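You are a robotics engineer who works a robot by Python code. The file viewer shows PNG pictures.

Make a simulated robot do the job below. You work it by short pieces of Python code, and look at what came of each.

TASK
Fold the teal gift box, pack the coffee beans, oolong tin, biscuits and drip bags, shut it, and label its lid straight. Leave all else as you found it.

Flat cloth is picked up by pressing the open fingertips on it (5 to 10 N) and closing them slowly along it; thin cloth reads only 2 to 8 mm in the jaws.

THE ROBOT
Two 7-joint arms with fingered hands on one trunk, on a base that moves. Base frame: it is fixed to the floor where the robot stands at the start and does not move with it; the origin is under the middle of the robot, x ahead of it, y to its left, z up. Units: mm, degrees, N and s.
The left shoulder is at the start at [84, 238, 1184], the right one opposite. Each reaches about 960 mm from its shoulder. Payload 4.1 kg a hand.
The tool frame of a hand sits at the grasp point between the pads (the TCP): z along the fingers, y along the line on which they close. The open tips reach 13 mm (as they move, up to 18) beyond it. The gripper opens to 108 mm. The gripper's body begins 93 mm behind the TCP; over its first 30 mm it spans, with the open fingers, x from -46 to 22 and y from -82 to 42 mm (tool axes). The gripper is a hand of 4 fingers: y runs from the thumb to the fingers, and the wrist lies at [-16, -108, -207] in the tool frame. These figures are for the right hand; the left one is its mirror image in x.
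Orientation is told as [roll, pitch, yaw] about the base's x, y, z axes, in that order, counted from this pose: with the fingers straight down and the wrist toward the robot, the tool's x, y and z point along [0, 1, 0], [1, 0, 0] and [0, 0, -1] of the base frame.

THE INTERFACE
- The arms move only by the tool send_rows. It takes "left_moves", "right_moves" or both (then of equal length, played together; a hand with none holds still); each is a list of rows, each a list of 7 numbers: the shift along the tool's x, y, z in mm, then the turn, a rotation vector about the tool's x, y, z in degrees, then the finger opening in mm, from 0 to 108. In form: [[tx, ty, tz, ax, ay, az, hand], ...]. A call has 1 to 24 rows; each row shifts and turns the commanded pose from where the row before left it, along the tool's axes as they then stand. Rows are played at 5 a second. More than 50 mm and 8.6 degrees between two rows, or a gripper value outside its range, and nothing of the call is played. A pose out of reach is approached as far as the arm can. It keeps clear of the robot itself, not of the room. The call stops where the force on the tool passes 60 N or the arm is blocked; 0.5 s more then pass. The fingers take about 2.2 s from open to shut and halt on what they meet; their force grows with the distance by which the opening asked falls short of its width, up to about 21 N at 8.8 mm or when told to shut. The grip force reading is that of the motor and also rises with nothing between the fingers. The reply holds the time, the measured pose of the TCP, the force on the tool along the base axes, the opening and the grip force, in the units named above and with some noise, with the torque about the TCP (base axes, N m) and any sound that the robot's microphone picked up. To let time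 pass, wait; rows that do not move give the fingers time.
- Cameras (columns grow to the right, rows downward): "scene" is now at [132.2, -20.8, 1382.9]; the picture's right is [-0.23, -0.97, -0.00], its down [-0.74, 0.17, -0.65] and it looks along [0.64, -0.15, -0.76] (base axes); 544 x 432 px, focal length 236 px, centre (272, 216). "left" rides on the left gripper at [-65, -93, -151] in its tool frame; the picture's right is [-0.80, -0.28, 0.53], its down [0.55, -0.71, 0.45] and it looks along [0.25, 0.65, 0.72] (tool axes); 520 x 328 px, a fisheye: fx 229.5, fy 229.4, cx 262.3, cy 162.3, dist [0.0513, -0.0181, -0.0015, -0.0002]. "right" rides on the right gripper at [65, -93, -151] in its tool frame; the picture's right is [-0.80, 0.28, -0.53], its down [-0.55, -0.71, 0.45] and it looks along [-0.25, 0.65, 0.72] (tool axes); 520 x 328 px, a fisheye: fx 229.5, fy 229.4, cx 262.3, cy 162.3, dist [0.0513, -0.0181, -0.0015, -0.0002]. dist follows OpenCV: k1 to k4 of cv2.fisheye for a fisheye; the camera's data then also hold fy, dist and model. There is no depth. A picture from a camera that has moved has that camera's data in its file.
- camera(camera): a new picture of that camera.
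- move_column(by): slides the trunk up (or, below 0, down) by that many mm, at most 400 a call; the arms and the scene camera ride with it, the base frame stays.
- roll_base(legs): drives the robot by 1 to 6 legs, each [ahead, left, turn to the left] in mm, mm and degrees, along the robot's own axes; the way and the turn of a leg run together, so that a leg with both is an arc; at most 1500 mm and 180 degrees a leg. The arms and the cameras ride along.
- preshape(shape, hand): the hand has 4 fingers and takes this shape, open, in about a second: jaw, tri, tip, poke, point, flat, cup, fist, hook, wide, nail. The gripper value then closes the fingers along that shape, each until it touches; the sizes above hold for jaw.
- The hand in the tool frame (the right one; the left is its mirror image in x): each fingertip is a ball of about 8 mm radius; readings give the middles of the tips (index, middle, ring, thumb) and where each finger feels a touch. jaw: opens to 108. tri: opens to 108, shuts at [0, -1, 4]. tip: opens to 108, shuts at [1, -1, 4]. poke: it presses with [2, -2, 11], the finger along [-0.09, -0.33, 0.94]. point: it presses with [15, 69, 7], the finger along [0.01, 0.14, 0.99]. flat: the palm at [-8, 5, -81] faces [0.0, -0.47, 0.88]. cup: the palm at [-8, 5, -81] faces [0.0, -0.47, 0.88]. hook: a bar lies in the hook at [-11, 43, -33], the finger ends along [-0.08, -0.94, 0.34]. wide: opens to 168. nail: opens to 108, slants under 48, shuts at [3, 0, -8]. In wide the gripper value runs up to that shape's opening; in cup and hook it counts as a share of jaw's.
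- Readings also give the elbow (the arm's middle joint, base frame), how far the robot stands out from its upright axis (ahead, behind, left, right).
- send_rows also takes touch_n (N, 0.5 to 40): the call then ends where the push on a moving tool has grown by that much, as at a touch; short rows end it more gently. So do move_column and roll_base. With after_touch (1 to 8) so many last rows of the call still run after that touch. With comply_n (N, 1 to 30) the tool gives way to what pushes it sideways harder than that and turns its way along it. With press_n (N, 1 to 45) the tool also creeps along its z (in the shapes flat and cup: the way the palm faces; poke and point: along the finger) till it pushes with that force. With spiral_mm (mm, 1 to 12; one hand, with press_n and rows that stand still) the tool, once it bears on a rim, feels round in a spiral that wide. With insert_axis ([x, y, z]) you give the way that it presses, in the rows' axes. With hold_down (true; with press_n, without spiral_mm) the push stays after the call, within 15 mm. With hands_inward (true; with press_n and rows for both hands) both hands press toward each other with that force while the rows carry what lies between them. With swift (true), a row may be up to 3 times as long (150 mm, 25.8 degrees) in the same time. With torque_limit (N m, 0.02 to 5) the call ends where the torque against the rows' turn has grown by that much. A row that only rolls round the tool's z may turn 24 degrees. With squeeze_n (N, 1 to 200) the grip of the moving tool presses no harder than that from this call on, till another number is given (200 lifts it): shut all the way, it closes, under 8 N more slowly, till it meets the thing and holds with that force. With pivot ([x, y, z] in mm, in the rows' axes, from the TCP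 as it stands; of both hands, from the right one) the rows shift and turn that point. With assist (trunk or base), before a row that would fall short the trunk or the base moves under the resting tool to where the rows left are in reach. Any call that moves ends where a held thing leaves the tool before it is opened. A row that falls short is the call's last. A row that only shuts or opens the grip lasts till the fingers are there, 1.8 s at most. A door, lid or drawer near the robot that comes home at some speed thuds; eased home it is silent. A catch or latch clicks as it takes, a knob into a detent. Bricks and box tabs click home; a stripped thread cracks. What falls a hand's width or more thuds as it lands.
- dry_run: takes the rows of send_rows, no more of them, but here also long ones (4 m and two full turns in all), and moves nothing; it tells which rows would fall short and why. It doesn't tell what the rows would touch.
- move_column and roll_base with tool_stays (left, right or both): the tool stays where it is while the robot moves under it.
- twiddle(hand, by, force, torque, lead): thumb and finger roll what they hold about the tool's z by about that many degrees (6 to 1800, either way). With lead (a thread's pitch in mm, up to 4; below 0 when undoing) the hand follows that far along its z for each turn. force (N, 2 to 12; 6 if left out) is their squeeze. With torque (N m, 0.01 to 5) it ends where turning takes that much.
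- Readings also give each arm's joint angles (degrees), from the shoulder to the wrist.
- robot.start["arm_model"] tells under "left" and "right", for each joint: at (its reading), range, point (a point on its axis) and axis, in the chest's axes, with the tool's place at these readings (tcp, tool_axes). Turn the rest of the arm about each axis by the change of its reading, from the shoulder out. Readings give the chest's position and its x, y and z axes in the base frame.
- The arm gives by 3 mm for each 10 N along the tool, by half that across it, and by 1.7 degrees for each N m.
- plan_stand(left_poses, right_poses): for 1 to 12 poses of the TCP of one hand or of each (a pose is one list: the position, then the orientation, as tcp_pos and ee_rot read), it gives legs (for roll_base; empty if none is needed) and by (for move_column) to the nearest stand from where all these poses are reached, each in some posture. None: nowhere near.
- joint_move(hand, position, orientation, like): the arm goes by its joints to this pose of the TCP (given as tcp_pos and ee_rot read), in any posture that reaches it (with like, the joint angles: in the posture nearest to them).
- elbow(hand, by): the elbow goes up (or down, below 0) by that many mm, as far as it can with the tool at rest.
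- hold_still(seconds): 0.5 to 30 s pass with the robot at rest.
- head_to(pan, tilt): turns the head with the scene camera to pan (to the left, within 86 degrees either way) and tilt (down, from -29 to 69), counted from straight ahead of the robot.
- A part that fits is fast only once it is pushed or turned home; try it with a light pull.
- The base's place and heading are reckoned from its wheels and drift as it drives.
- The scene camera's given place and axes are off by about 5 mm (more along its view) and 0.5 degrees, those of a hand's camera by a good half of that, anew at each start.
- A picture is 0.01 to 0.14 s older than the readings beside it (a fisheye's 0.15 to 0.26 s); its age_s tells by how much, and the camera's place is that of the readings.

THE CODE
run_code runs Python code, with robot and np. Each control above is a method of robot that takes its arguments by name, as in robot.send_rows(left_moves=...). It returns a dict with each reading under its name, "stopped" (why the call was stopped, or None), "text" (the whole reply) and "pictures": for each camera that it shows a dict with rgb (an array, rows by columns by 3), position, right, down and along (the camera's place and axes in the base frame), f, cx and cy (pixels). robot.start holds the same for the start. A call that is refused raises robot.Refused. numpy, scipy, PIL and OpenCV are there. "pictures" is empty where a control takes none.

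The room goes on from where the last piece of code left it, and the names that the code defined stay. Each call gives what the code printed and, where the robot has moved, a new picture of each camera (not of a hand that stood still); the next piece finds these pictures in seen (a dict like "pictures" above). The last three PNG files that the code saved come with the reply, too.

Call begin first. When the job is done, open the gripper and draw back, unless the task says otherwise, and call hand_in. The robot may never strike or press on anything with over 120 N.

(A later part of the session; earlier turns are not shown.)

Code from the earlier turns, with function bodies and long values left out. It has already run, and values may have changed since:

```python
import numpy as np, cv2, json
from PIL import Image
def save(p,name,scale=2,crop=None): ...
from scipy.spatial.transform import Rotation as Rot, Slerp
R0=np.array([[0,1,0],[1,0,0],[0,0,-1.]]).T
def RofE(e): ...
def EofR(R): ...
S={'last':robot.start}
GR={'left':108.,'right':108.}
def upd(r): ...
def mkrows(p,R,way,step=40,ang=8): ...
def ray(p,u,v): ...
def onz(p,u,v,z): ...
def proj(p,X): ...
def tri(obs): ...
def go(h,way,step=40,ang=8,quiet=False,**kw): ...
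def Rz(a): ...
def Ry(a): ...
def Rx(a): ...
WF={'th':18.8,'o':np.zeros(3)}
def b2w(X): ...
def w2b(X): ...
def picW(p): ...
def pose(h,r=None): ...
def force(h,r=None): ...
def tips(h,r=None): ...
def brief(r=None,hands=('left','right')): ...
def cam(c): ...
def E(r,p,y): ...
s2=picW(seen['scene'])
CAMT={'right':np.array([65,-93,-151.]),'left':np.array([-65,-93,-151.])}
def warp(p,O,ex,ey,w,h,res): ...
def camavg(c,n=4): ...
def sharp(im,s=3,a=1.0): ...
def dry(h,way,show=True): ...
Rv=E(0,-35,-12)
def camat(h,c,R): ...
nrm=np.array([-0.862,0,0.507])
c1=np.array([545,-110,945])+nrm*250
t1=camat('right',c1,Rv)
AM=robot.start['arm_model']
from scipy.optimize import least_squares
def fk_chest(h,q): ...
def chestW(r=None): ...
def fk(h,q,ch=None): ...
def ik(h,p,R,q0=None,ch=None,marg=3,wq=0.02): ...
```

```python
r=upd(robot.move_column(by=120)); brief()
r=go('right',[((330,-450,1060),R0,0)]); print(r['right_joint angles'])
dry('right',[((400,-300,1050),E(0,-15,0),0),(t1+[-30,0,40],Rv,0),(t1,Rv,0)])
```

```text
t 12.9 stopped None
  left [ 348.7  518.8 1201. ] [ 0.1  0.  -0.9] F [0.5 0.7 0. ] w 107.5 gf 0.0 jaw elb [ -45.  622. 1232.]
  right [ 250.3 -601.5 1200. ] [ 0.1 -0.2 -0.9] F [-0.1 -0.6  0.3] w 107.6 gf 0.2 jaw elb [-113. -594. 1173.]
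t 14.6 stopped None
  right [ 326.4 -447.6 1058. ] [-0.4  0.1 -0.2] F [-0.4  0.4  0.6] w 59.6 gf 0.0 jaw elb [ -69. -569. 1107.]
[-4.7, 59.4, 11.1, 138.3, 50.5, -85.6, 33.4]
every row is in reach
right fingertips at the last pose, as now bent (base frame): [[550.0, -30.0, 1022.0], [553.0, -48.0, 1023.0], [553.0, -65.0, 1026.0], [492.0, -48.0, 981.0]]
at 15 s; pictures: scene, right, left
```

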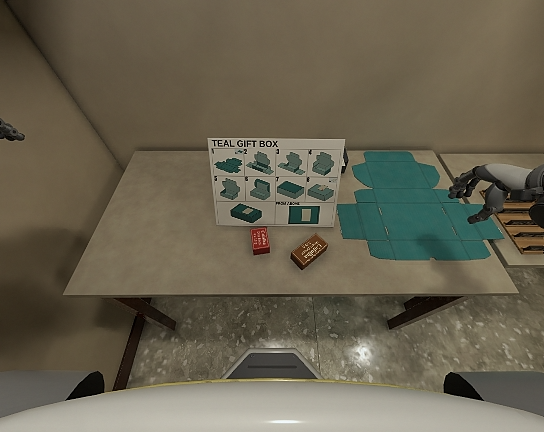

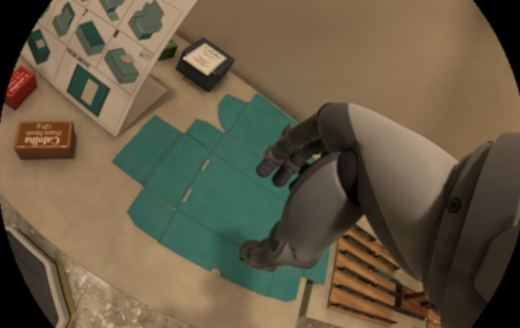

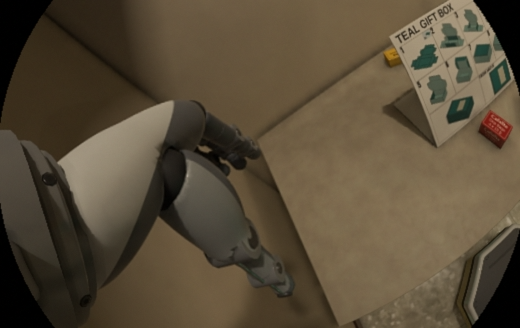

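```python
r=go('right',[((400,-300,1050),E(0,-15,0),0),(t1+[-30,0,40],Rv,0),(t1,Rv,0)])
robot.hold_still(seconds=0.6)
cA=camavg('right')
t2=t1+[0,200,0]
if 'every row' in dry('right',[(t2,Rv,0)]):
    r=go('right',[(t2,Rv,0)])
    robot.hold_still(seconds=0.6)
cB=camavg('right')
O=np.array([600,215,1050.]); ex=np.array([-0.02,-1,0]); ey=np.array([-0.507,0,-0.862])
save(sharp(warp(cA,O+ex*190,ex,ey,260,320,0.25),4),'a.png',1)
save(sharp(warp(cB,O,ex,ey,260,320,0.25),4),'b.png',1)
```

```text
t 19.6 stopped None
  right [ 478.6 -205.3 1006.5] [  0.2 -35.  -11.6] F [-1.2  0.6 -0.6] w 0.0 gf 20.7 jaw elb [  46. -380.  960.]
every row is in reach
right fingertips at the last pose, as now bent (base frame): [[455.0, 158.0, 997.0], [457.0, 136.0, 998.0], [459.0, 118.0, 1002.0], [452.0, 148.0, 998.0]]
t 21.7 stopped None
  right [ 475.6   -9.9 1000.5] [ -0.1 -35.1 -12.4] F [-0.   0.5  0.2] w 0.0 gf 20.7 jaw elb [ 138. -260.  974.]
at 22 s; pictures: scene, right, a.png, b.png
```

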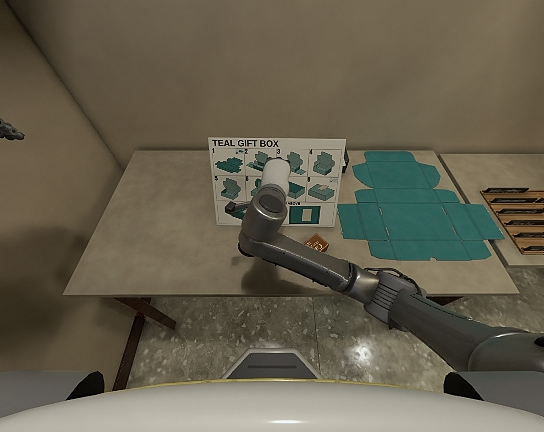

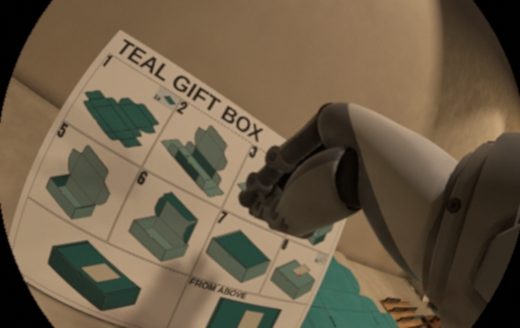

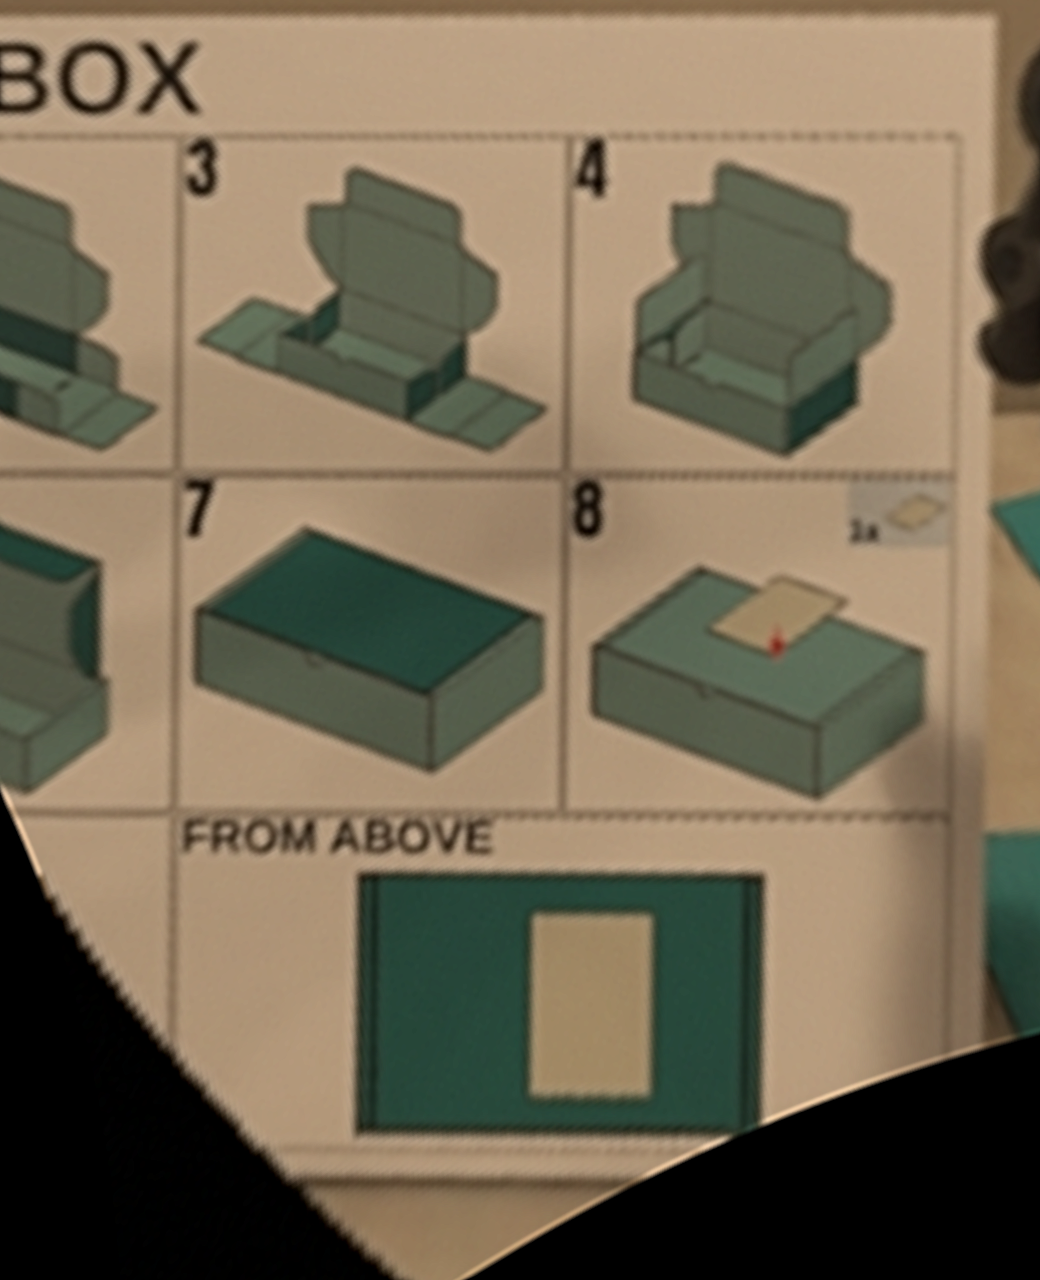

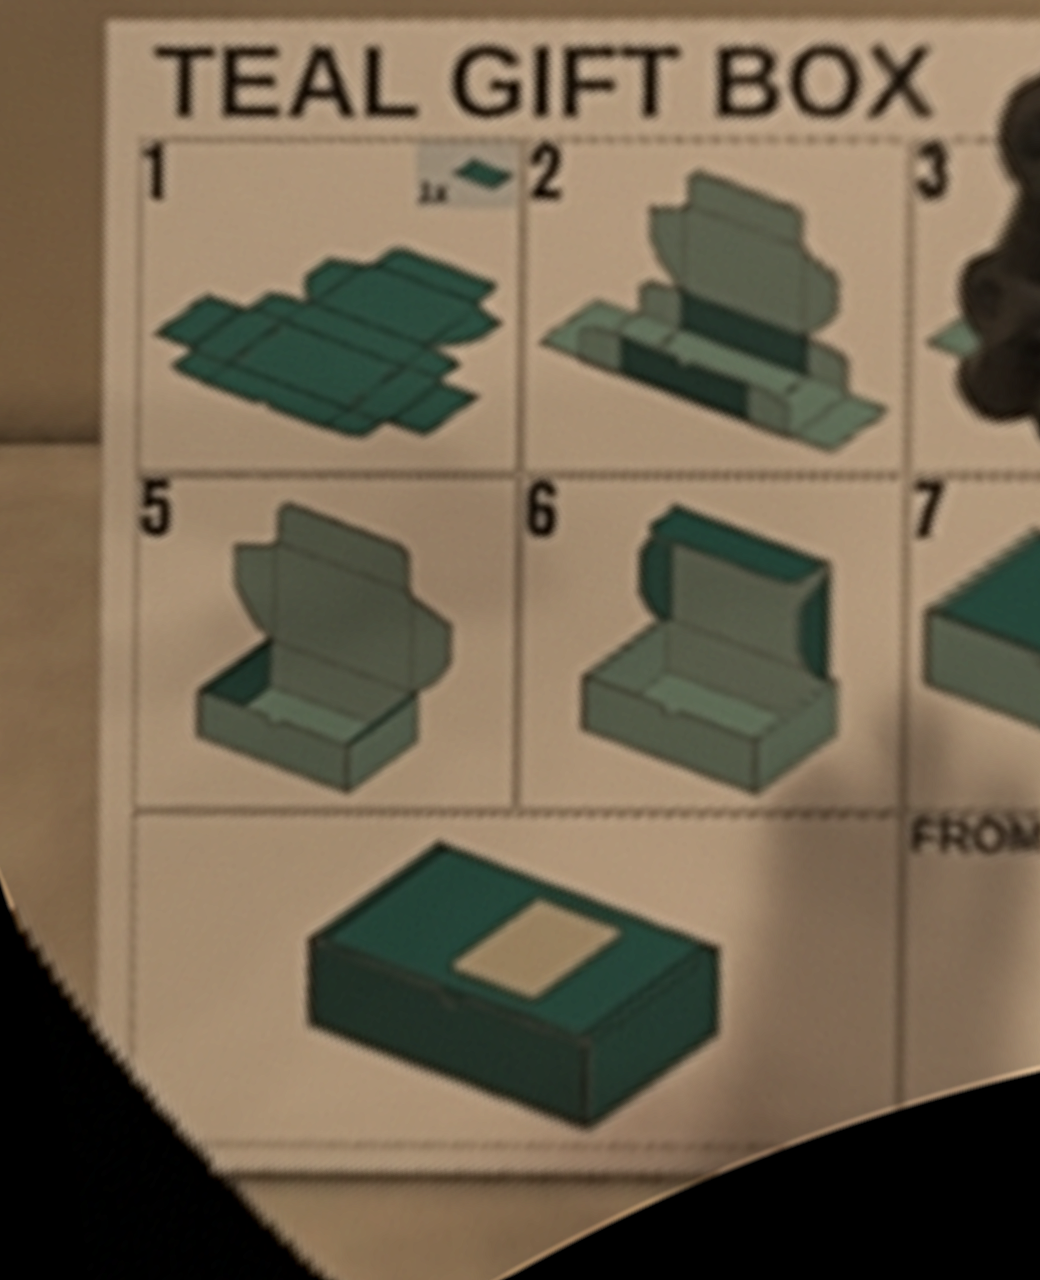

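```python
print('leg foot',onz(s2,1205/3,974/3,0),onz(s2,1250/3,910/3,0))
r=go('right',[(t2+[-40,0,30],Rv,0),(t1+[-40,0,40],Rv,0),((400,-300,1050),E(0,-15,0),0),((330,-400,1080),R0,108)])
r=go('left',[((330,400,1130),R0,108)])
r=upd(robot.roll_base(legs=[[0,-500,0]])); brief()
print(r['robot x, y, heading'],r['stands out'])
```

```text
leg foot [ 227.23 -699.22    0.  ] [ 336.78 -820.89    0.  ]
t 25.8 stopped None
  right [ 331.1 -401.  1078.2] [ 0.5 -0.2  0.2] F [ 0.5  0.2 -0.7] w 103.8 gf 0.1 jaw elb [ -54. -604. 1196.]
t 28.2 stopped None
  left [ 330.1  400.6 1133.4] [-0.2 -0.1  0. ] F [-0.5 -0.2 -0.2] w 107.5 gf 0.1 jaw elb [ -60.  621. 1369.]
t 31.3 stopped None
  left [ 323.3  -94.1 1132.6] [-0.2 -0.1 -0.1] F [-0.2  0.7 -0.1] w 107.5 gf 0.1 jaw elb [ -60.  128. 1365.]
  right [ 322.1 -896.2 1079.2] [-0.  -0.2  0. ] F [ 0.5 -0.5 -0.1] w 103.8 gf 0.1 jaw elb [  -60. -1098.  1199.]
[21.7, -509.6, 17.6] [557.0, 289.0, 697.0, 688.0]
at 31 s; pictures: scene, right, left
```

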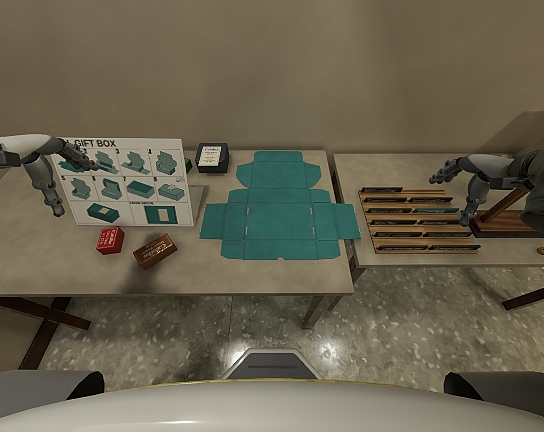

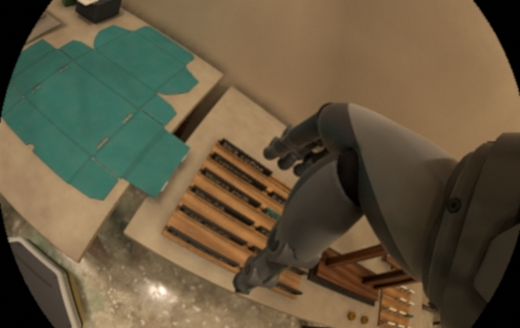

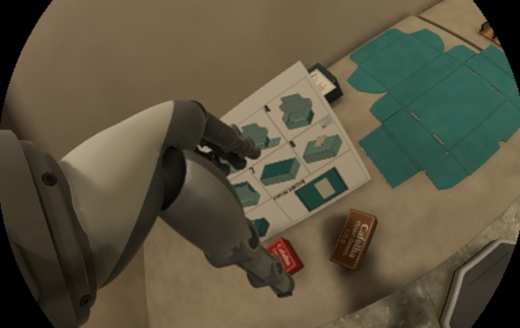

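```python
def top(p,x0,x1,y0,y1,z,res=0.5,grid=50,name=None,sh=True,pts=None):
    """top view: up=+X, left=+Y"""
    im=warp(p,[x1,y1,z],[0,-1,0],[-1,0,0],y1-y0,x1-x0,res)
    if sh: im=sharp(im,1.5/res,0.8)
    im=np.ascontiguousarray(im)
    if grid:
        ov=im.copy()
        for x in np.arange(np.ceil(x0/grid)*grid,x1+1,grid):
            i=int(round((x1-x)/res)); cv2.line(ov,(0,i),(im.shape[1],i),(255,255,0),1)
        for y in np.arange(np.ceil(y0/grid)*grid,y1+1,grid):
            j=int(round((y1-y)/res)); cv2.line(ov,(j,0),(j,im.shape[0]),(255,255,0),1)
        im=cv2.addWeighted(im,0.75,ov,0.25,0)
        for x in np.arange(np.ceil(x0/grid)*grid,x1+1,grid):
            cv2.putText(im,str(int(x)),(2,int((x1-x)/res)-2),0,0.45,(255,255,0),1)
        for y in np.arange(np.ceil(y0/grid)*grid,y1+1,grid):
            cv2.putText(im,str(int(y)),(int((y1-y)/res)+2,12),0,0.45,(255,255,0),1)
    if pts is not None:
        for q in pts: cv2.circle(im,(int(round((y1-q[1])/res)),int(round((x1-q[0])/res))),3,(255,0,0),-1)
    if name: Image.fromarray(im).save(name)
    return im
s3=camavg('scene')
_=top(s3,150,900,-900,-150,780,0.6,50,'a.png')
r=go('right',[((420,-600,1000),R0,0)])
robot.hold_still(seconds=1)
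c3=camavg('right')
_=top(c3,150,900,-900,-150,780,0.6,50,'b.png')
```

```text
t 33.7 stopped None
  right [ 421.3 -600.2  999. ] [ 0.1 -0.1 -0.1] F [-0.9 -0.8  0.7] w 42.7 gf 0.1 jaw elb [ 180. -895. 1062.]
at 35 s; pictures: scene, right, a.png, b.png
```

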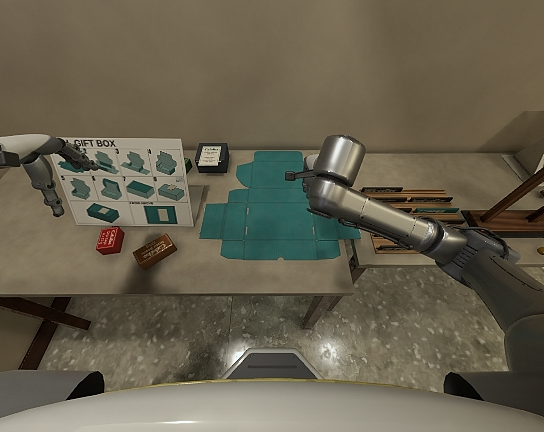

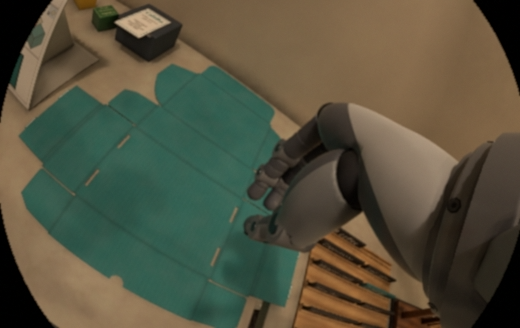

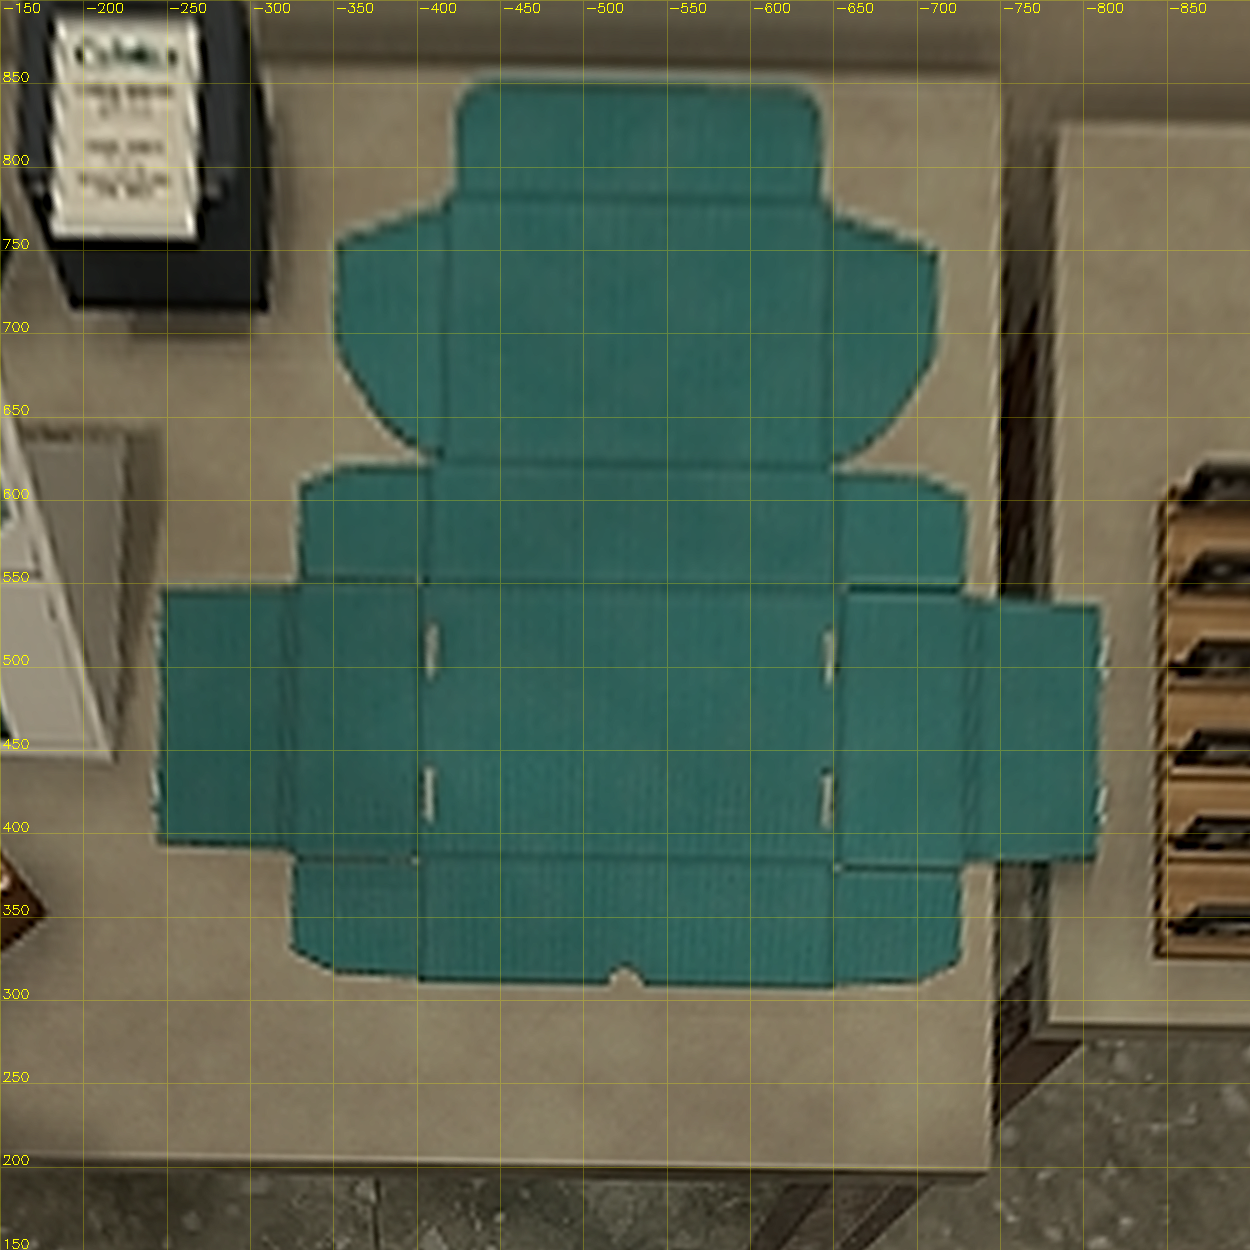

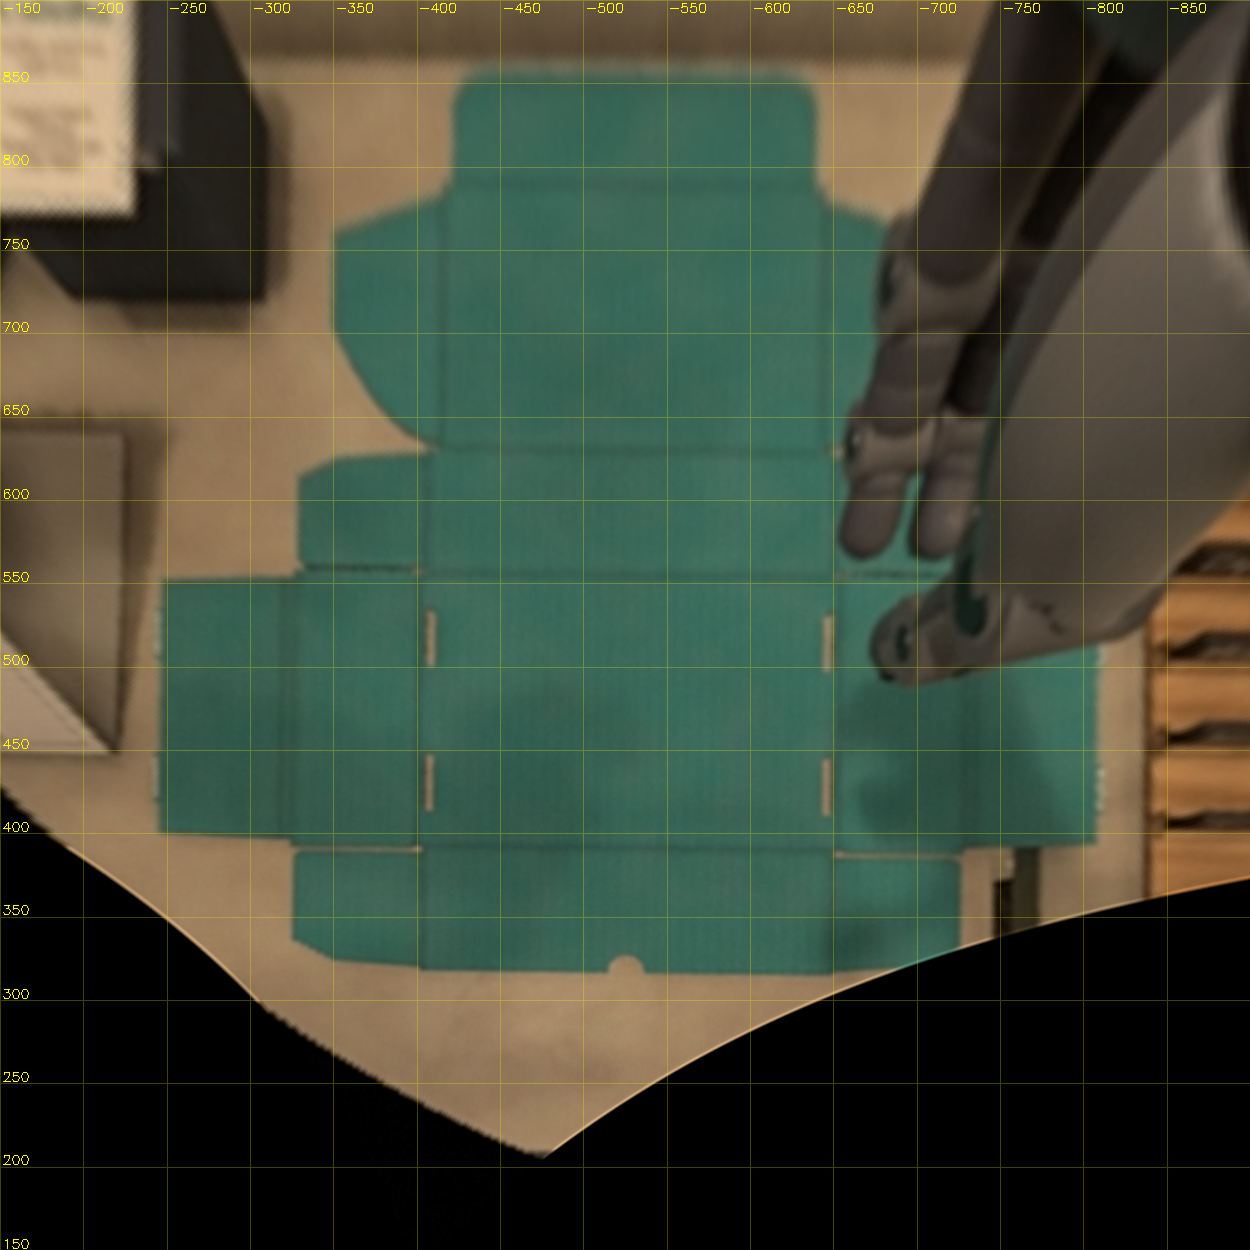

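```python
print(tri([(s3,*proj(s3,[325,-843,780])[0]),(c3,*proj(c3,[325,-843,780])[0])]))
r=go('left',[((330,-200,1130),R0,108)])
r=go('right',[((400,-470,1100),E(0,0,70),108)])
print(r['right_joint angles'])
r=upd(robot.head_to(pan=0,tilt=40))
ims=[]
def tile(ims,nc):
    h=max(i.shape[0] for i in ims);w=max(i.shape[1] for i in ims)
    nr=(len(ims)+nc-1)//nc; o=np.zeros((nr*h,nc*w,3),np.uint8)
    for k,i in enumerate(ims): o[(k//nc)*h:(k//nc)*h+i.shape[0],(k%nc)*w:(k%nc)*w+i.shape[1]]=i
    return o
def view(p,c,w,res=0.5,up=(0,0,1),h=None):
    """virtual picture centred on point c, w mm wide, plane normal to the line of sight"""
    c=np.array(c,float); d=c-p['position']; d/=np.linalg.norm(d); h=h or w
    ex=np.cross(d,up); ex/=np.linalg.norm(ex); ey=np.cross(d,ex)
    return np.ascontiguousarray(warp(p,c-ex*w/2-ey*h/2,ex,ey,w,h,res))
def lab(im,t): cv2.putText(im,t,(5,20),0,0.7,(255,255,0),2); return im
def grip(h,g,n=1,**kw):
    r=upd(robot.send_rows(**{h+'_moves':[[0,0,0,0,0,0,g]]*n},**kw)); GR[h]=g; return r
```

```text
(array([ 325.  , -843.02,  779.98]), [0.0, 0.0])
t 36.7 stopped None
  left [ 324.9 -127.8 1131.8] [-0.4 -0.1 -0.1] F [-0.6  0.7  0.4] w 107.5 gf 0.0 jaw elb [ -35.  106. 1424.]
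   > left hand out of reach, approached as far as the arm can: row 1 (row 1: joint 1, 4 at its end (1 is at the shoulder); short by 5.0 mm and 0.0 degrees)
t 39.0 stopped None
  right [ 399.4 -471.4 1101.9] [ 0.   0.1 70.1] F [-0.3  0.6 -0.1] w 104.3 gf 0.1 jaw elb [ 264. -877. 1168.]
[58.1, 34.2, -46.4, 122.4, 66.6, -79.2, 15.7]
at 40 s; pictures: scene, right, left
```

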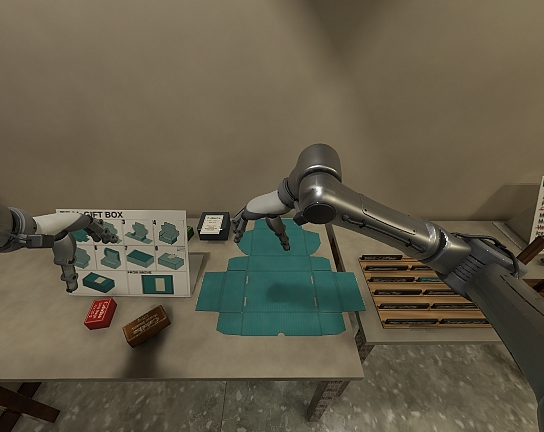

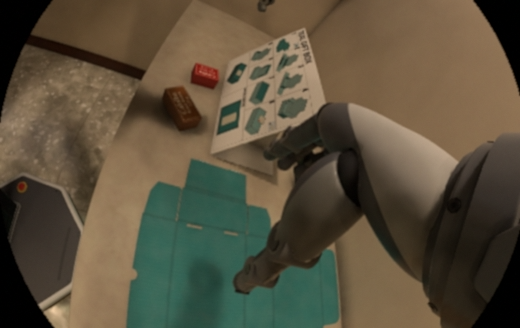

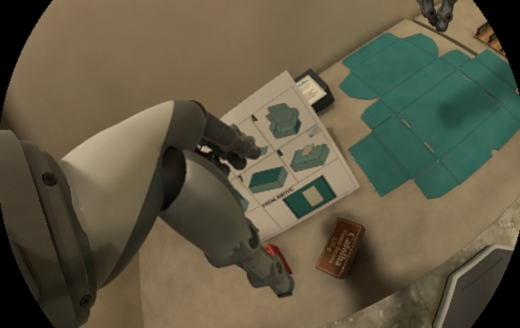

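```python
r=upd(robot.elbow(hand='left',by=-300)); brief(); print(r['left_joint angles'])
Rs=Ry(12)@E(0,0,90)
w=[((400,-470,1200),E(0,0,90),108),((340,-470,1370),Rs,108)]
dry('right',w)
print(ik('right',np.array(w[1][0]),Rs))
```

```text
t 40.6 stopped None
  left [ 324.9 -127.6 1131.7] [-0.4 -0.1 -0.1] F [-0.1  0.1  0.1] w 107.5 gf 0.1 jaw elb [ -38.  110. 1424.]
  right [ 399.6 -471.4 1101.7] [ 0.  -0.1 70. ] F [-0.8  0.9 -0.7] w 104.3 gf 0.1 jaw elb [ 268. -871. 1164.]
[-50.6, 109.4, 39.4, 144.9, 52.4, -51.9, 75.9]
every row is in reach
right fingertips at the last pose, as now bent (base frame): [[445.0, -279.0, 1368.0], [461.0, -274.0, 1363.0], [478.0, -267.0, 1364.0], [498.0, -390.0, 1367.0]]
(array([ 83.89,  32.13, -24.45, 104.9 , 111.62, -97.56,  10.79]), np.float64(0.004099794534238724), np.float64(0.0015984656409821349))
at 41 s; pictures: scene
```

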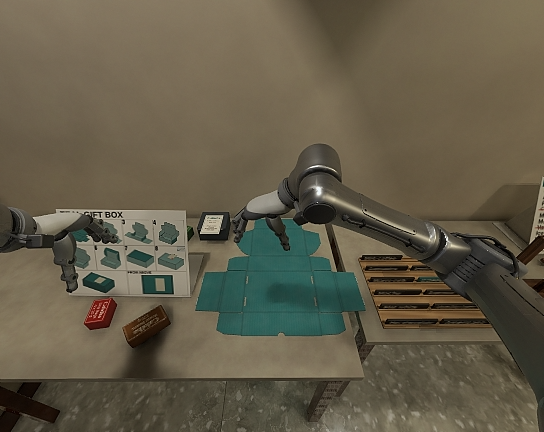

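```python
r=go('left',[((400,-60,1150),R0,108)])
r=upd(robot.elbow(hand='left',by=-300)); brief(hands=('left',)); print(r['left_joint angles'])
r=go('right',w)
r=upd(robot.head_to(pan=0,tilt=15))
ims=[];SH={}
for shp,g in [('jaw',108),('jaw',0),('nail',108),('nail',45),('nail',0),('poke',108),('point',108),('flat',108),('hook',108),('fist',108),('wide',168),('tip',30)]:
    if S['last']['right_shape']!=shp: r=upd(robot.preshape(shape=shp,hand='right'))
    if g<108: r=grip('right',g,2)
    SH[(shp,g)]=r['right_fingertips']; print(shp,g,r['right_gripper_width'],r['right_fingertips'])
    p=camavg('scene',2); P,R=pose('right')
    im=view(p,P+R@[0,0,-50],260,0.65)
    ims.append(lab(im,f'{shp} {g}'))
Image.fromarray(tile(ims,4)).save('a.png')
```

```text
t 41.8 stopped None
  left [ 398.5  -60.7 1151. ] [-0.1 -0.1 -0.1] F [ 0.2  0.3 -0.6] w 107.5 gf 0.0 jaw elb [ -15.  100. 1443.]
t 42.7 stopped None
  left [ 398.7  -60.9 1150.7] [-0.1 -0.1 -0.1] F [ 1.2 -0.4 -0.1] w 107.5 gf 0.0 jaw elb [ -18.   98. 1440.]
[-55.8, 113.5, 46.5, 127.8, 66.1, -44.1, 59.9]
t 44.8 stopped None
  right [ 339.2 -467.7 1370.4] [12.1  0.1 89.8] F [ 0.2  0.2 -0.1] w 104.3 gf 0.0 jaw elb [ 310. -831. 1353.]
jaw 108 104.3 [[7.7, 61.5, 4.1], [-10.0, 60.2, 5.1], [-27.6, 62.6, 0.1], [-7.3, -60.8, 2.0]]
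jaw 0 0.0 [[14.3, 3.2, 3.9], [-11.5, -2.8, 1.2], [-27.3, 4.5, 0.6], [3.6, 2.7, 0.0]]
nail 108 102.8 [[1.1, 59.1, 4.1], [-9.7, -4.5, -48.9], [-27.2, -8.8, -58.6], [-6.5, -56.4, 3.1]]
nail 45 47.2 [[1.0, 29.9, -7.7], [-9.7, -3.3, -50.5], [-27.5, -7.5, -58.9], [-0.7, -31.0, -8.4]]
nail 0 0.0 [[3.1, 5.2, -7.7], [-9.2, -3.4, -54.6], [-27.5, -8.4, -63.2], [3.0, -3.7, -9.3]]
poke 108 0.0 [[2.1, 7.1, 4.7], [-10.0, -3.9, -45.9], [-27.1, -7.3, -54.1], [7.1, -0.9, -41.0]]
point 108 0.0 [[15.6, 69.5, -1.2], [-11.5, -8.6, -55.5], [-28.3, -10.2, -63.3], [11.9, 35.9, -29.5]]
flat 108 0.0 [[13.5, 103.4, -24.6], [-11.3, 111.3, -16.9], [-34.7, 100.2, -20.6], [14.3, 51.3, -29.2]]
hook 108 40.3 [[9.2, 52.3, -13.1], [-11.4, 41.2, -10.6], [-30.9, 36.2, -15.0], [11.8, 45.3, -22.2]]
fist 108 0.1 [[8.0, 16.8, -18.9], [-10.6, -9.3, -55.8], [-27.3, -11.6, -64.7], [9.8, 23.7, -30.6]]
wide 168 155.9 [[8.0, 88.9, -17.6], [-9.9, 82.8, -13.8], [-27.3, 82.2, -16.4], [-9.5, -84.6, -10.8]]
tip 30 31.1 [[0.2, 22.4, 4.0], [-10.3, -3.8, -51.0], [-27.2, -8.3, -59.7], [-0.9, -23.7, 2.6]]
at 67 s; pictures: scene, right, left, a.png
```

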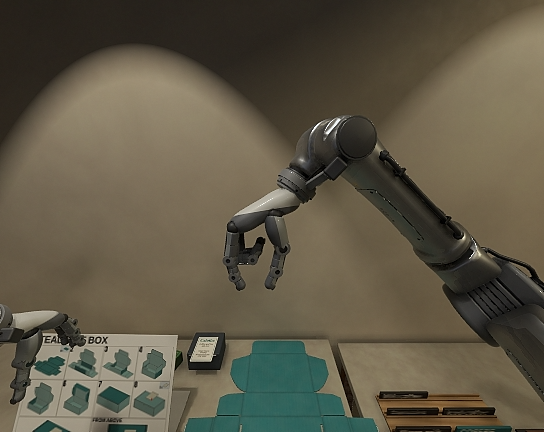

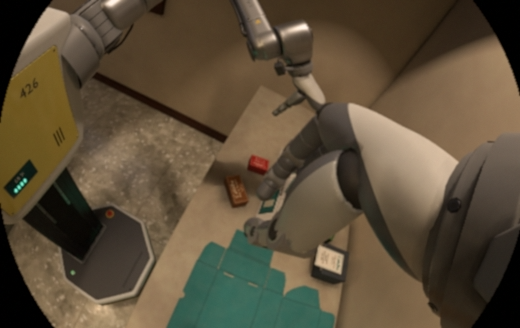

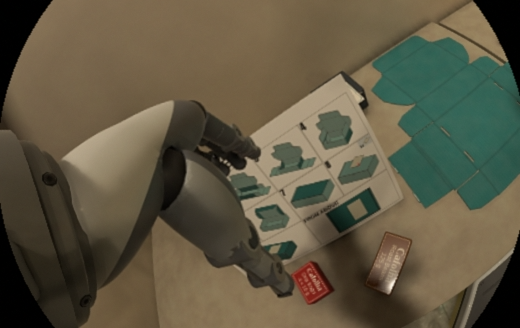

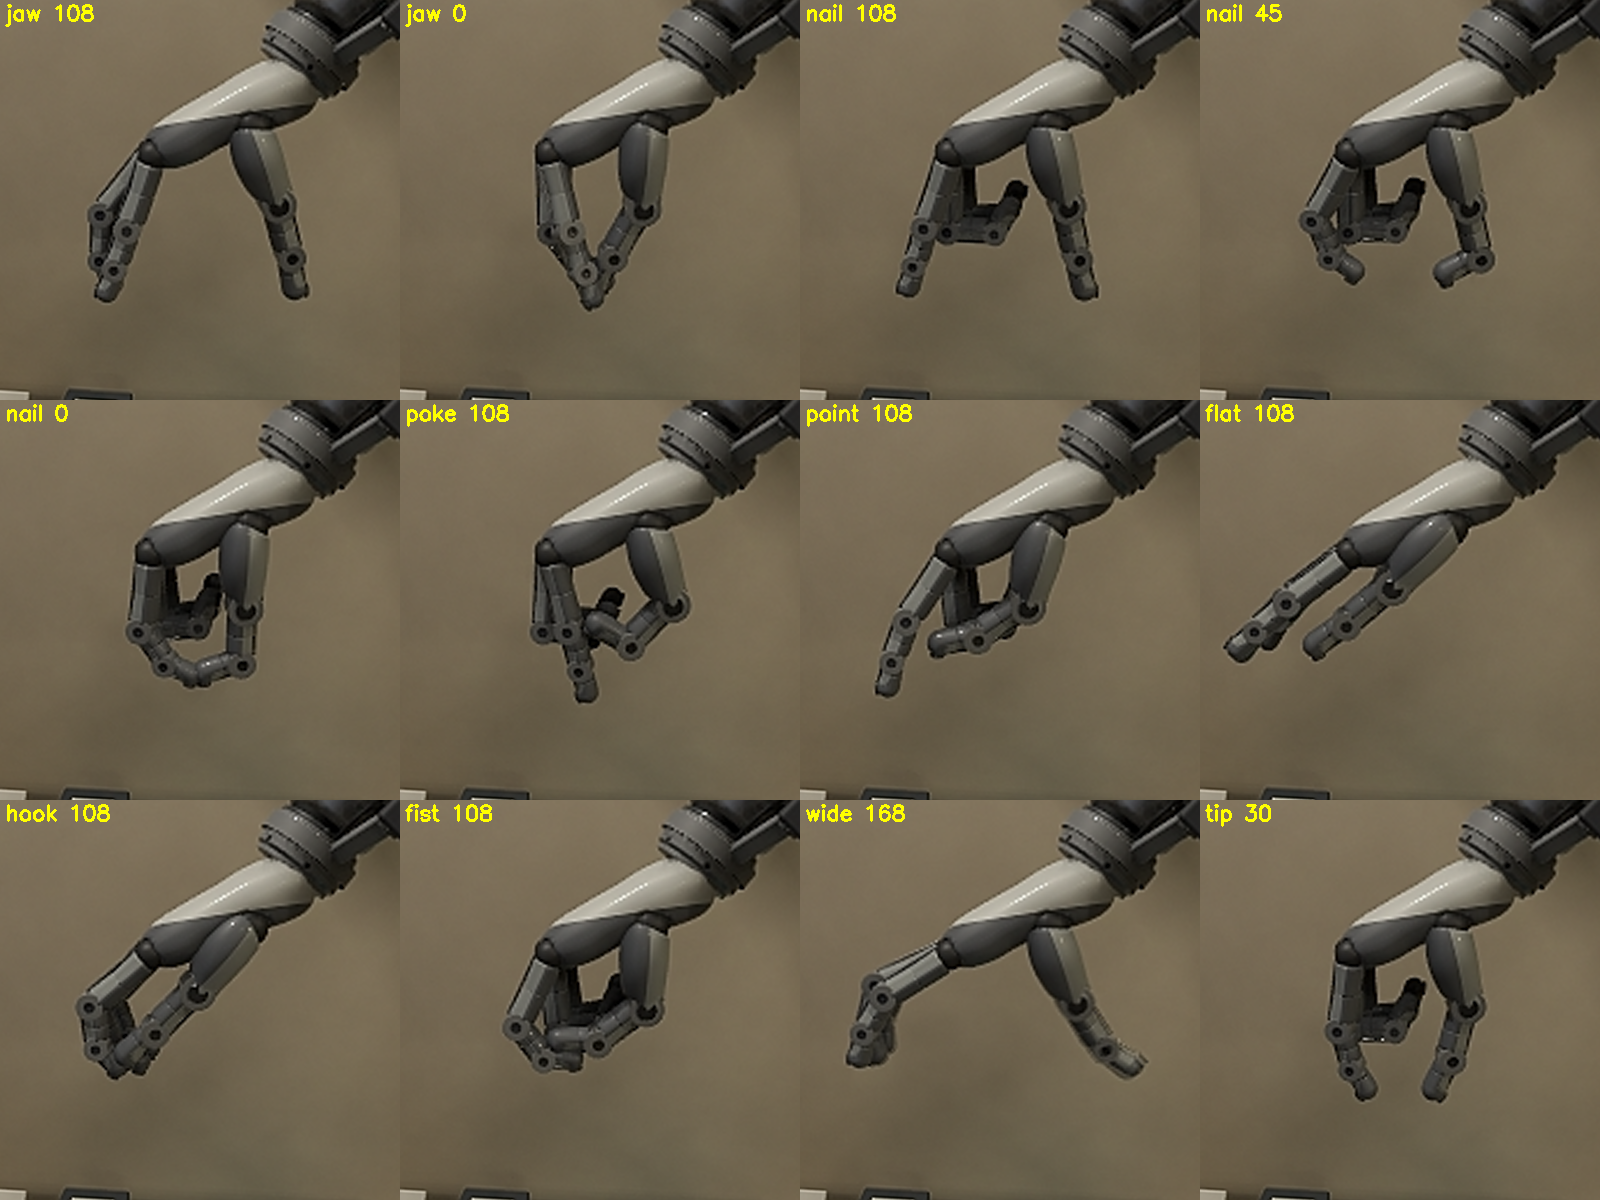

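```python
def jm(h,p,R,like=None):
    kw={} if like is None else {'like':[float(x) for x in like]}
    r=upd(robot.joint_move(hand=h,position=[float(x) for x in w2b(p)],orientation=[float(x) for x in EofR(Rz(WF['th'])@R)],**kw))
    brief(r,(h,)); print('   q',r[h+'_joint angles']); return r
def wait(s=0.6): return upd(robot.hold_still(seconds=s))
r=go('right',[((380,-560,1200),E(0,0,70),45),((350,-640,1000),E(0,0,15),45)])
print(r['right_joint angles'])
r=upd(robot.head_to(pan=0,tilt=60))
q,e1,e2=ik('left',np.array([350,-300,1130.]),E(0,0,-50),q0=[40,35,-35,125,55,-80,20]); print(q,e1,e2)
r=jm('left',[350,-300,1130],E(0,0,-50),q)
r=go('left',[((420,-420,950),E(0,0,-50),108)]); print(r['left_joint angles'])
for i in range(3):
    r=wait(0.5); brief(); print(r['chest position'])
```

```text
t 70.3 stopped None
  right [ 350.8 -643.  1000.2] [ 0.   0.1 14.9] F [-0.4  0.   0.5] w 46.1 gf 0.0 tip elb [ 125. -980. 1084.]
[32.0, 47.4, -50.5, 141.6, 24.9, -91.9, 61.5]
[  32.17   34.04   -3.41  141.     67.55 -112.     15.4 ] 3.0233274252331737 0.6655520901470717
t 75.4 stopped None
  left [ 350.2 -300.  1130.1] [ -0.1   0.2 -50.2] F [-0.1  0.  -0.3] w 107.5 gf 0.0 jaw elb [ 136.   52. 1174.]
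   q [34.8, 60.4, -18.9, 143.2, 73.6, -83.9, 24.3]
t 77.6 stopped None
  left [ 421.7 -420.1  950.7] [  0.2  -0.3 -50.1] F [-0.7 -0.1 -0.1] w 107.5 gf 0.0 jaw elb [ 166.  -63. 1056.]
[33.3, 37.7, -44.7, 121.7, 41.6, -73.4, 18.9]
t 78.1 stopped None
  left [ 421.6 -420.1  950.8] [  0.2  -0.3 -50.1] F [ 0.3 -0.2 -0.8] w 107.5 gf 0.0 jaw elb [ 166.  -63. 1056.]
  right [ 350.6 -642.4  999.6] [-0.   0.1 15. ] F [0.3 0.3 0.8] w 46.1 gf 0.1 tip elb [ 125. -980. 1088.]
[26.3, -511.1, 1300.9]
t 78.6 stopped None
  left [ 421.5 -420.1  950.8] [  0.2  -0.3 -50.1] F [0.4 0.7 0.7] w 107.5 gf 0.1 jaw elb [ 166.  -63. 1056.]
  right [ 350.6 -642.3  999.6] [-0.   0.1 15. ] F [ 0.7 -0.  -0.2] w 46.1 gf 0.1 tip elb [ 125. -980. 1088.]
[26.3, -511.1, 1300.9]
t 79.1 stopped None
  left [ 421.5 -420.1  950.8] [  0.2  -0.3 -50.1] F [ 0.5 -0.4 -0.1] w 107.5 gf 0.0 jaw elb [ 166.  -63. 1056.]
  right [ 350.6 -642.3  999.6] [-0.   0.1 15. ] F [0.5 0.9 0.6] w 46.1 gf 0.0 tip elb [ 125. -980. 1088.]
[26.3, -511.0, 1300.9]
at 79 s; pictures: scene, right, left
```

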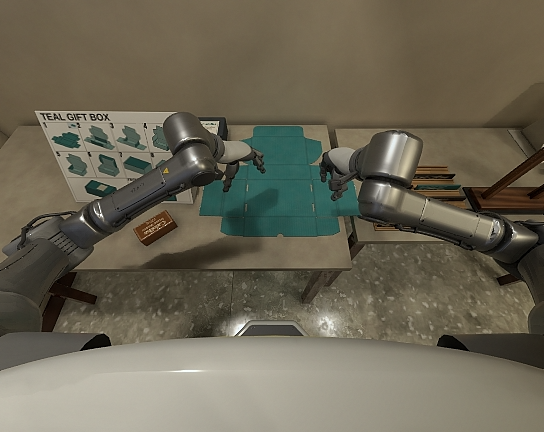

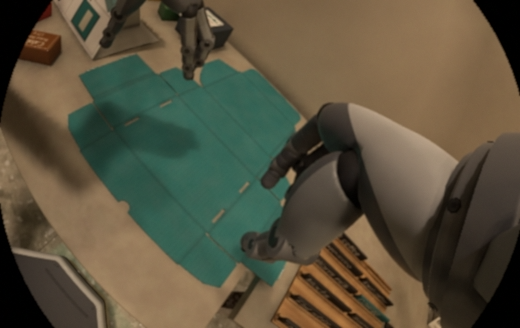

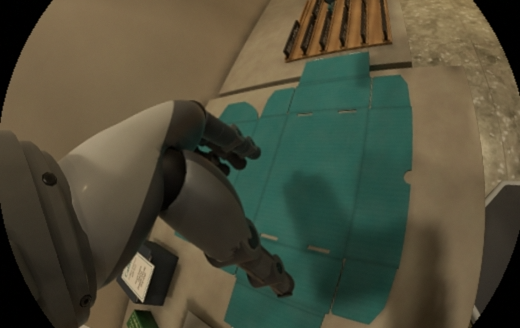

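```python
def shape(h,s):
    if S['last'][h+'_shape']!=s:
        upd(robot.preshape(shape=s,hand=h)); GR[h]=168. if s=='wide' else 108.
def rel(h,d,g=None,step=40,**kw):
    p,R=pose(h); g=GR[h] if g is None else g
    return go(h,[(p+np.array(d,float),R,g)],step=step,**kw)
def totool(h,d):
    return [float(x) for x in pose(h)[1].T@np.array(d,float)]
shape('left','poke')
for xy in [(280,-430),(430,-470)]:
    r=go('left',[((*xy,830),E(0,0,-50),108),((*xy,803),E(0,0,-50),108)],quiet=True)
    wait(0.5)
    r=rel('left',[0,0,-22],step=1.0,touch_n=2)
    r=wait(0.8); brief(hands=('left',)); print(tips('left')[0])
    r=rel('left',[0,0,40],quiet=True)
print(r['text'])
```

```text
t 86.1 stopped stopped in row 13 (left hand): the force on the tool changed by as much as was asked; the commanded pose now lies on the row's line, as far along as the tool got
  left [ 278.9 -431.7  791.4] [ -0.3   0.  -50. ] F [ 0.7 -0.1  0.1] w 0.1 gf 0.1 poke elb [ 16. -65. 976.]
t 86.9 stopped None
  left [ 279.  -431.7  791.4] [ -0.3  -0.1 -50. ] F [-1.  -0.7  0.8] w 0.1 gf 0.0 poke elb [ 16. -65. 976.]
[ 277.94 -434.29  787.61]
t 92.1 stopped stopped in row 10 (left hand): the force on the tool changed by as much as was asked; the commanded pose now lies on the row's line, as far along as the tool got
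  left [ 428.8 -472.4  795.3] [  0.1   0.4 -49.6] F [ 0.3 -0.2 -0.7] w 0.1 gf 0.2 poke elb [ 135. -131.  995.]
t 92.9 stopped None
  left [ 430.4 -471.1  796.1] [  0.1   0.4 -49.6] F [-0.7 -0.1 -0.2] w 0.1 gf 0.2 poke elb [ 135. -131.  999.]
[ 429.43 -473.67  792.29]
time: 93.5
left_tcp_pos: [560.6, -306.3, 833.7]
left_ee_rot: [0.2, 0.3, -30.6]
left_contact_force: [-0.6, -0.9, -0.5]
left_ft_torque: [0.0, -0.02, 0.01]
left_gripper_width: 0.1
left_grip_force: 0.1
left_shape: poke
left_fingertips: [[-2.4, 1.3, 3.8], [10.1, -3.8, -50.8], [27.5, -8.3, -59.8], [-5.6, -3.0, -44.3]]
left_joint angles: [29.5, 27.2, -52.0, 105.1, 30.5, -62.9, 15.7]
left_elbow: [176.3, -68.7, 1008.9]
right_tcp_pos: [538.9, -495.3, 999.5]
right_ee_rot: [0.0, 0.1, 33.8]
right_contact_force: [0.6, 0.2, -0.5]
right_ft_torque: [-0.04, -0.01, 0.03]
right_gripper_width: 46.1
right_grip_force: 0.1
right_shape: tip
right_fingertips: [[0.2, 29.4, 3.8], [-10.3, -3.8, -51.0], [-27.2, -8.3, -59.7], [-3.2, -30.8, 2.8]]
right_joint angles: [31.9, 47.4, -50.5, 141.6, 24.8, -91.9, 61.4]
right_elbow: [435.2, -885.7, 1085.1]
left joints allow a turn about the tool's z of: [180.0, -90.0]
trunk travel left (down, up): [-807.0, 133.0]
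robot x, y, heading: [21.7, -509.5, 17.6]
stands out: [636.0, 289.0, 449.0, 564.0]
chest position: [25.6, -510.7, 1300.3]
chest axes: [[0.9524, 0.3047, -0.0033], [-0.3047, 0.9524, 0.0004], [0.0033, 0.0006, 1.0]]
head pan, tilt: [0.0, 60.0]
at 93 s; pictures: scene, left
```

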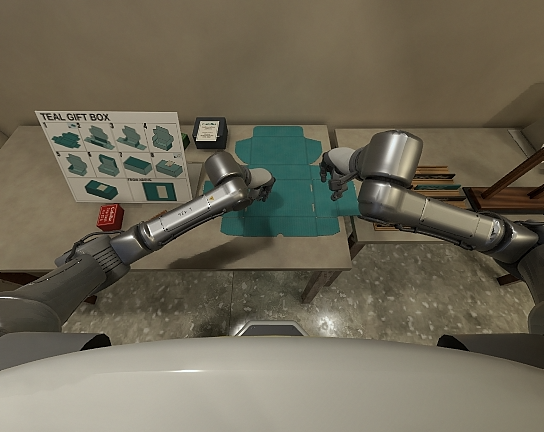

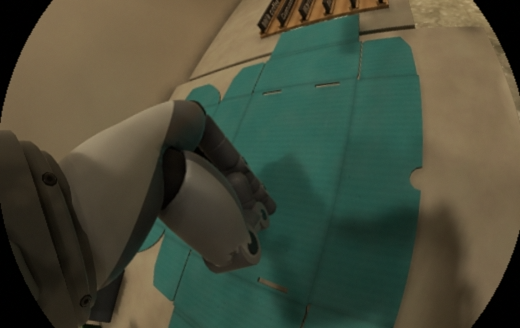

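```python
def still(h,n=3,g=None): return [[0,0,0,0,0,0,GR[h] if g is None else g]]*n
def settle(h,p,R,g=None,tol=0.8,quiet=True):
    g=GR[h] if g is None else g
    for i in range(2):
        wait(0.5); a,B=pose(h)
        if np.linalg.norm(a-np.array(p))<tol and np.degrees(Rot.from_matrix(B.T@R).magnitude())<0.4: break
        go(h,[(p,R,g)],quiet=True)
    if not quiet: brief(hands=(h,))
r=rel('left',[0,0,20],quiet=True)
shape('left','tip')
r=go('left',[((455,-490,830),E(0,0,-80),108),((455,-490,800),E(0,0,-80),108)])
r=upd(robot.send_rows(left_moves=still('left',6),press_n=12,hold_down=True)); brief(hands=('left',)); print(tips('left'))
shape('right','nail'); grip('right',45)
Rn=E(0,-6,0)
r=go('right',[((330,-620,900),Rn,45),((328,-600,800),Rn,45)])
settle('right',(328,-600,795),Rn); print(tips('right'))
r=upd(robot.send_rows(right_moves=still('right',8),press_n=2.5)); brief(); print(tips('right'))
print(r['text'])
```

```text
t 96.6 stopped None
  left [ 455.  -488.2  796.4] [  0.   -0.2 -80.3] F [-0.4  0.7  0.3] w 101.5 gf 0.0 tip elb [ 210. -136. 1057.]
t 98.3 stopped None
  left [ 457.1 -489.9  790.3] [  0.1  -0.2 -80.1] F [-0.7  0.7 11.6] w 99.4 gf 0.0 tip elb [ 210. -139. 1054.]
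   > left_touch: [[-3.5, 65.7, 8.0], -, -, [7.8, -61.8, 8.1]]
[[ 466.85 -550.47  788.61]
 [ 466.27 -484.31  841.1 ]
 [ 482.62 -476.85  850.12]
 [ 454.71 -427.43  788.8 ]]
t 103.7 stopped None
  right [ 331.2 -599.4  796.1] [-0.3 -6.  -0.1] F [-0.9 -0.1  0.1] w 45.3 gf 0.1 nail elb [  42. -911.  980.]
   > left_touch: [[-3.6, 61.8, 10.4], -, -, [6.2, -65.7, 7.8]]
[[ 354.19 -597.6   806.65]
 [ 317.01 -609.41  846.22]
 [ 311.61 -626.31  854.38]
 [ 294.4  -600.69  801.47]]
t 107.7 stopped None
  left [ 456.9 -490.8  791.8] [  0.2  -0.8 -80.1] F [-0.  -1.7 12.1] w 97.1 gf 0.0 tip elb [ 210. -139. 1053.]
  right [ 326.7 -601.1  788.4] [ 0.1 -5.9 -0.1] F [ 0.9 -0.3 -0.5] w 45.3 gf 0.0 nail elb [  34. -913.  981.]
   > left_touch: [[-2.8, 62.6, 10.2], -, -, [6.3, -66.3, 8.5]]
[[ 354.88 -599.62  799.15]
 [ 317.69 -611.43  838.72]
 [ 312.29 -628.34  846.88]
 [ 295.09 -602.72  793.97]]
time: 107.7
left_tcp_pos: [590.7, -317.4, 791.8]
left_ee_rot: [0.2, -0.8, -61.3]
left_contact_force: [0.5, -1.6, 12.1]
left_mean force: [0.43, -1.98, 12.37]
left_still pressing with: 12
left_ft_torque: [-0.26, -0.12, 0.03]
left_gripper_width: 97.1
left_grip_force: 0.0
left_shape: tip
left_fingertips: [[-0.3, 56.7, 3.9], [10.1, -3.8, -50.8], [27.5, -8.3, -59.8], [7.3, -61.8, 0.3]]
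left_touch: [[-2.8, 62.6, 10.2], -, -, [6.3, -66.3, 8.5]]
left_joint angles: [41.2, 27.2, -58.1, 87.6, 64.6, -52.0, -26.4]
left_elbow: [243.6, -64.4, 1053.5]
right_tcp_pos: [503.0, -463.7, 788.4]
right_ee_rot: [0.1, -5.9, 18.7]
right_contact_force: [1.0, 0.0, -0.5]
right_mean force: [0.13, -0.03, 0.13]
right_ft_torque: [0.02, -0.01, 0.05]
right_gripper_width: 45.3
right_grip_force: 0.0
right_shape: nail
right_fingertips: [[1.5, 29.1, -7.8], [-10.3, -3.8, -51.0], [-27.2, -8.3, -59.7], [-1.7, -30.9, -8.8]]
right_joint angles: [15.3, 33.1, -67.7, 114.2, -16.1, -76.2, 78.3]
right_elbow: [326.8, -853.3, 981.5]
right joints allow a turn about the tool's z of: [80.0, -120.0]
trunk travel left (down, up): [-807.0, 133.0]
robot x, y, heading: [21.7, -509.5, 17.6]
stands out: [654.0, 289.0, 437.0, 492.0]
chest position: [24.5, -511.3, 1300.2]
chest axes: [[0.9524, 0.3047, -0.0021], [-0.3047, 0.9524, 0.0004], [0.0022, 0.0002, 1.0]]
head pan, tilt: [0.0, 60.0]
at 108 s; pictures: scene, right, left
```

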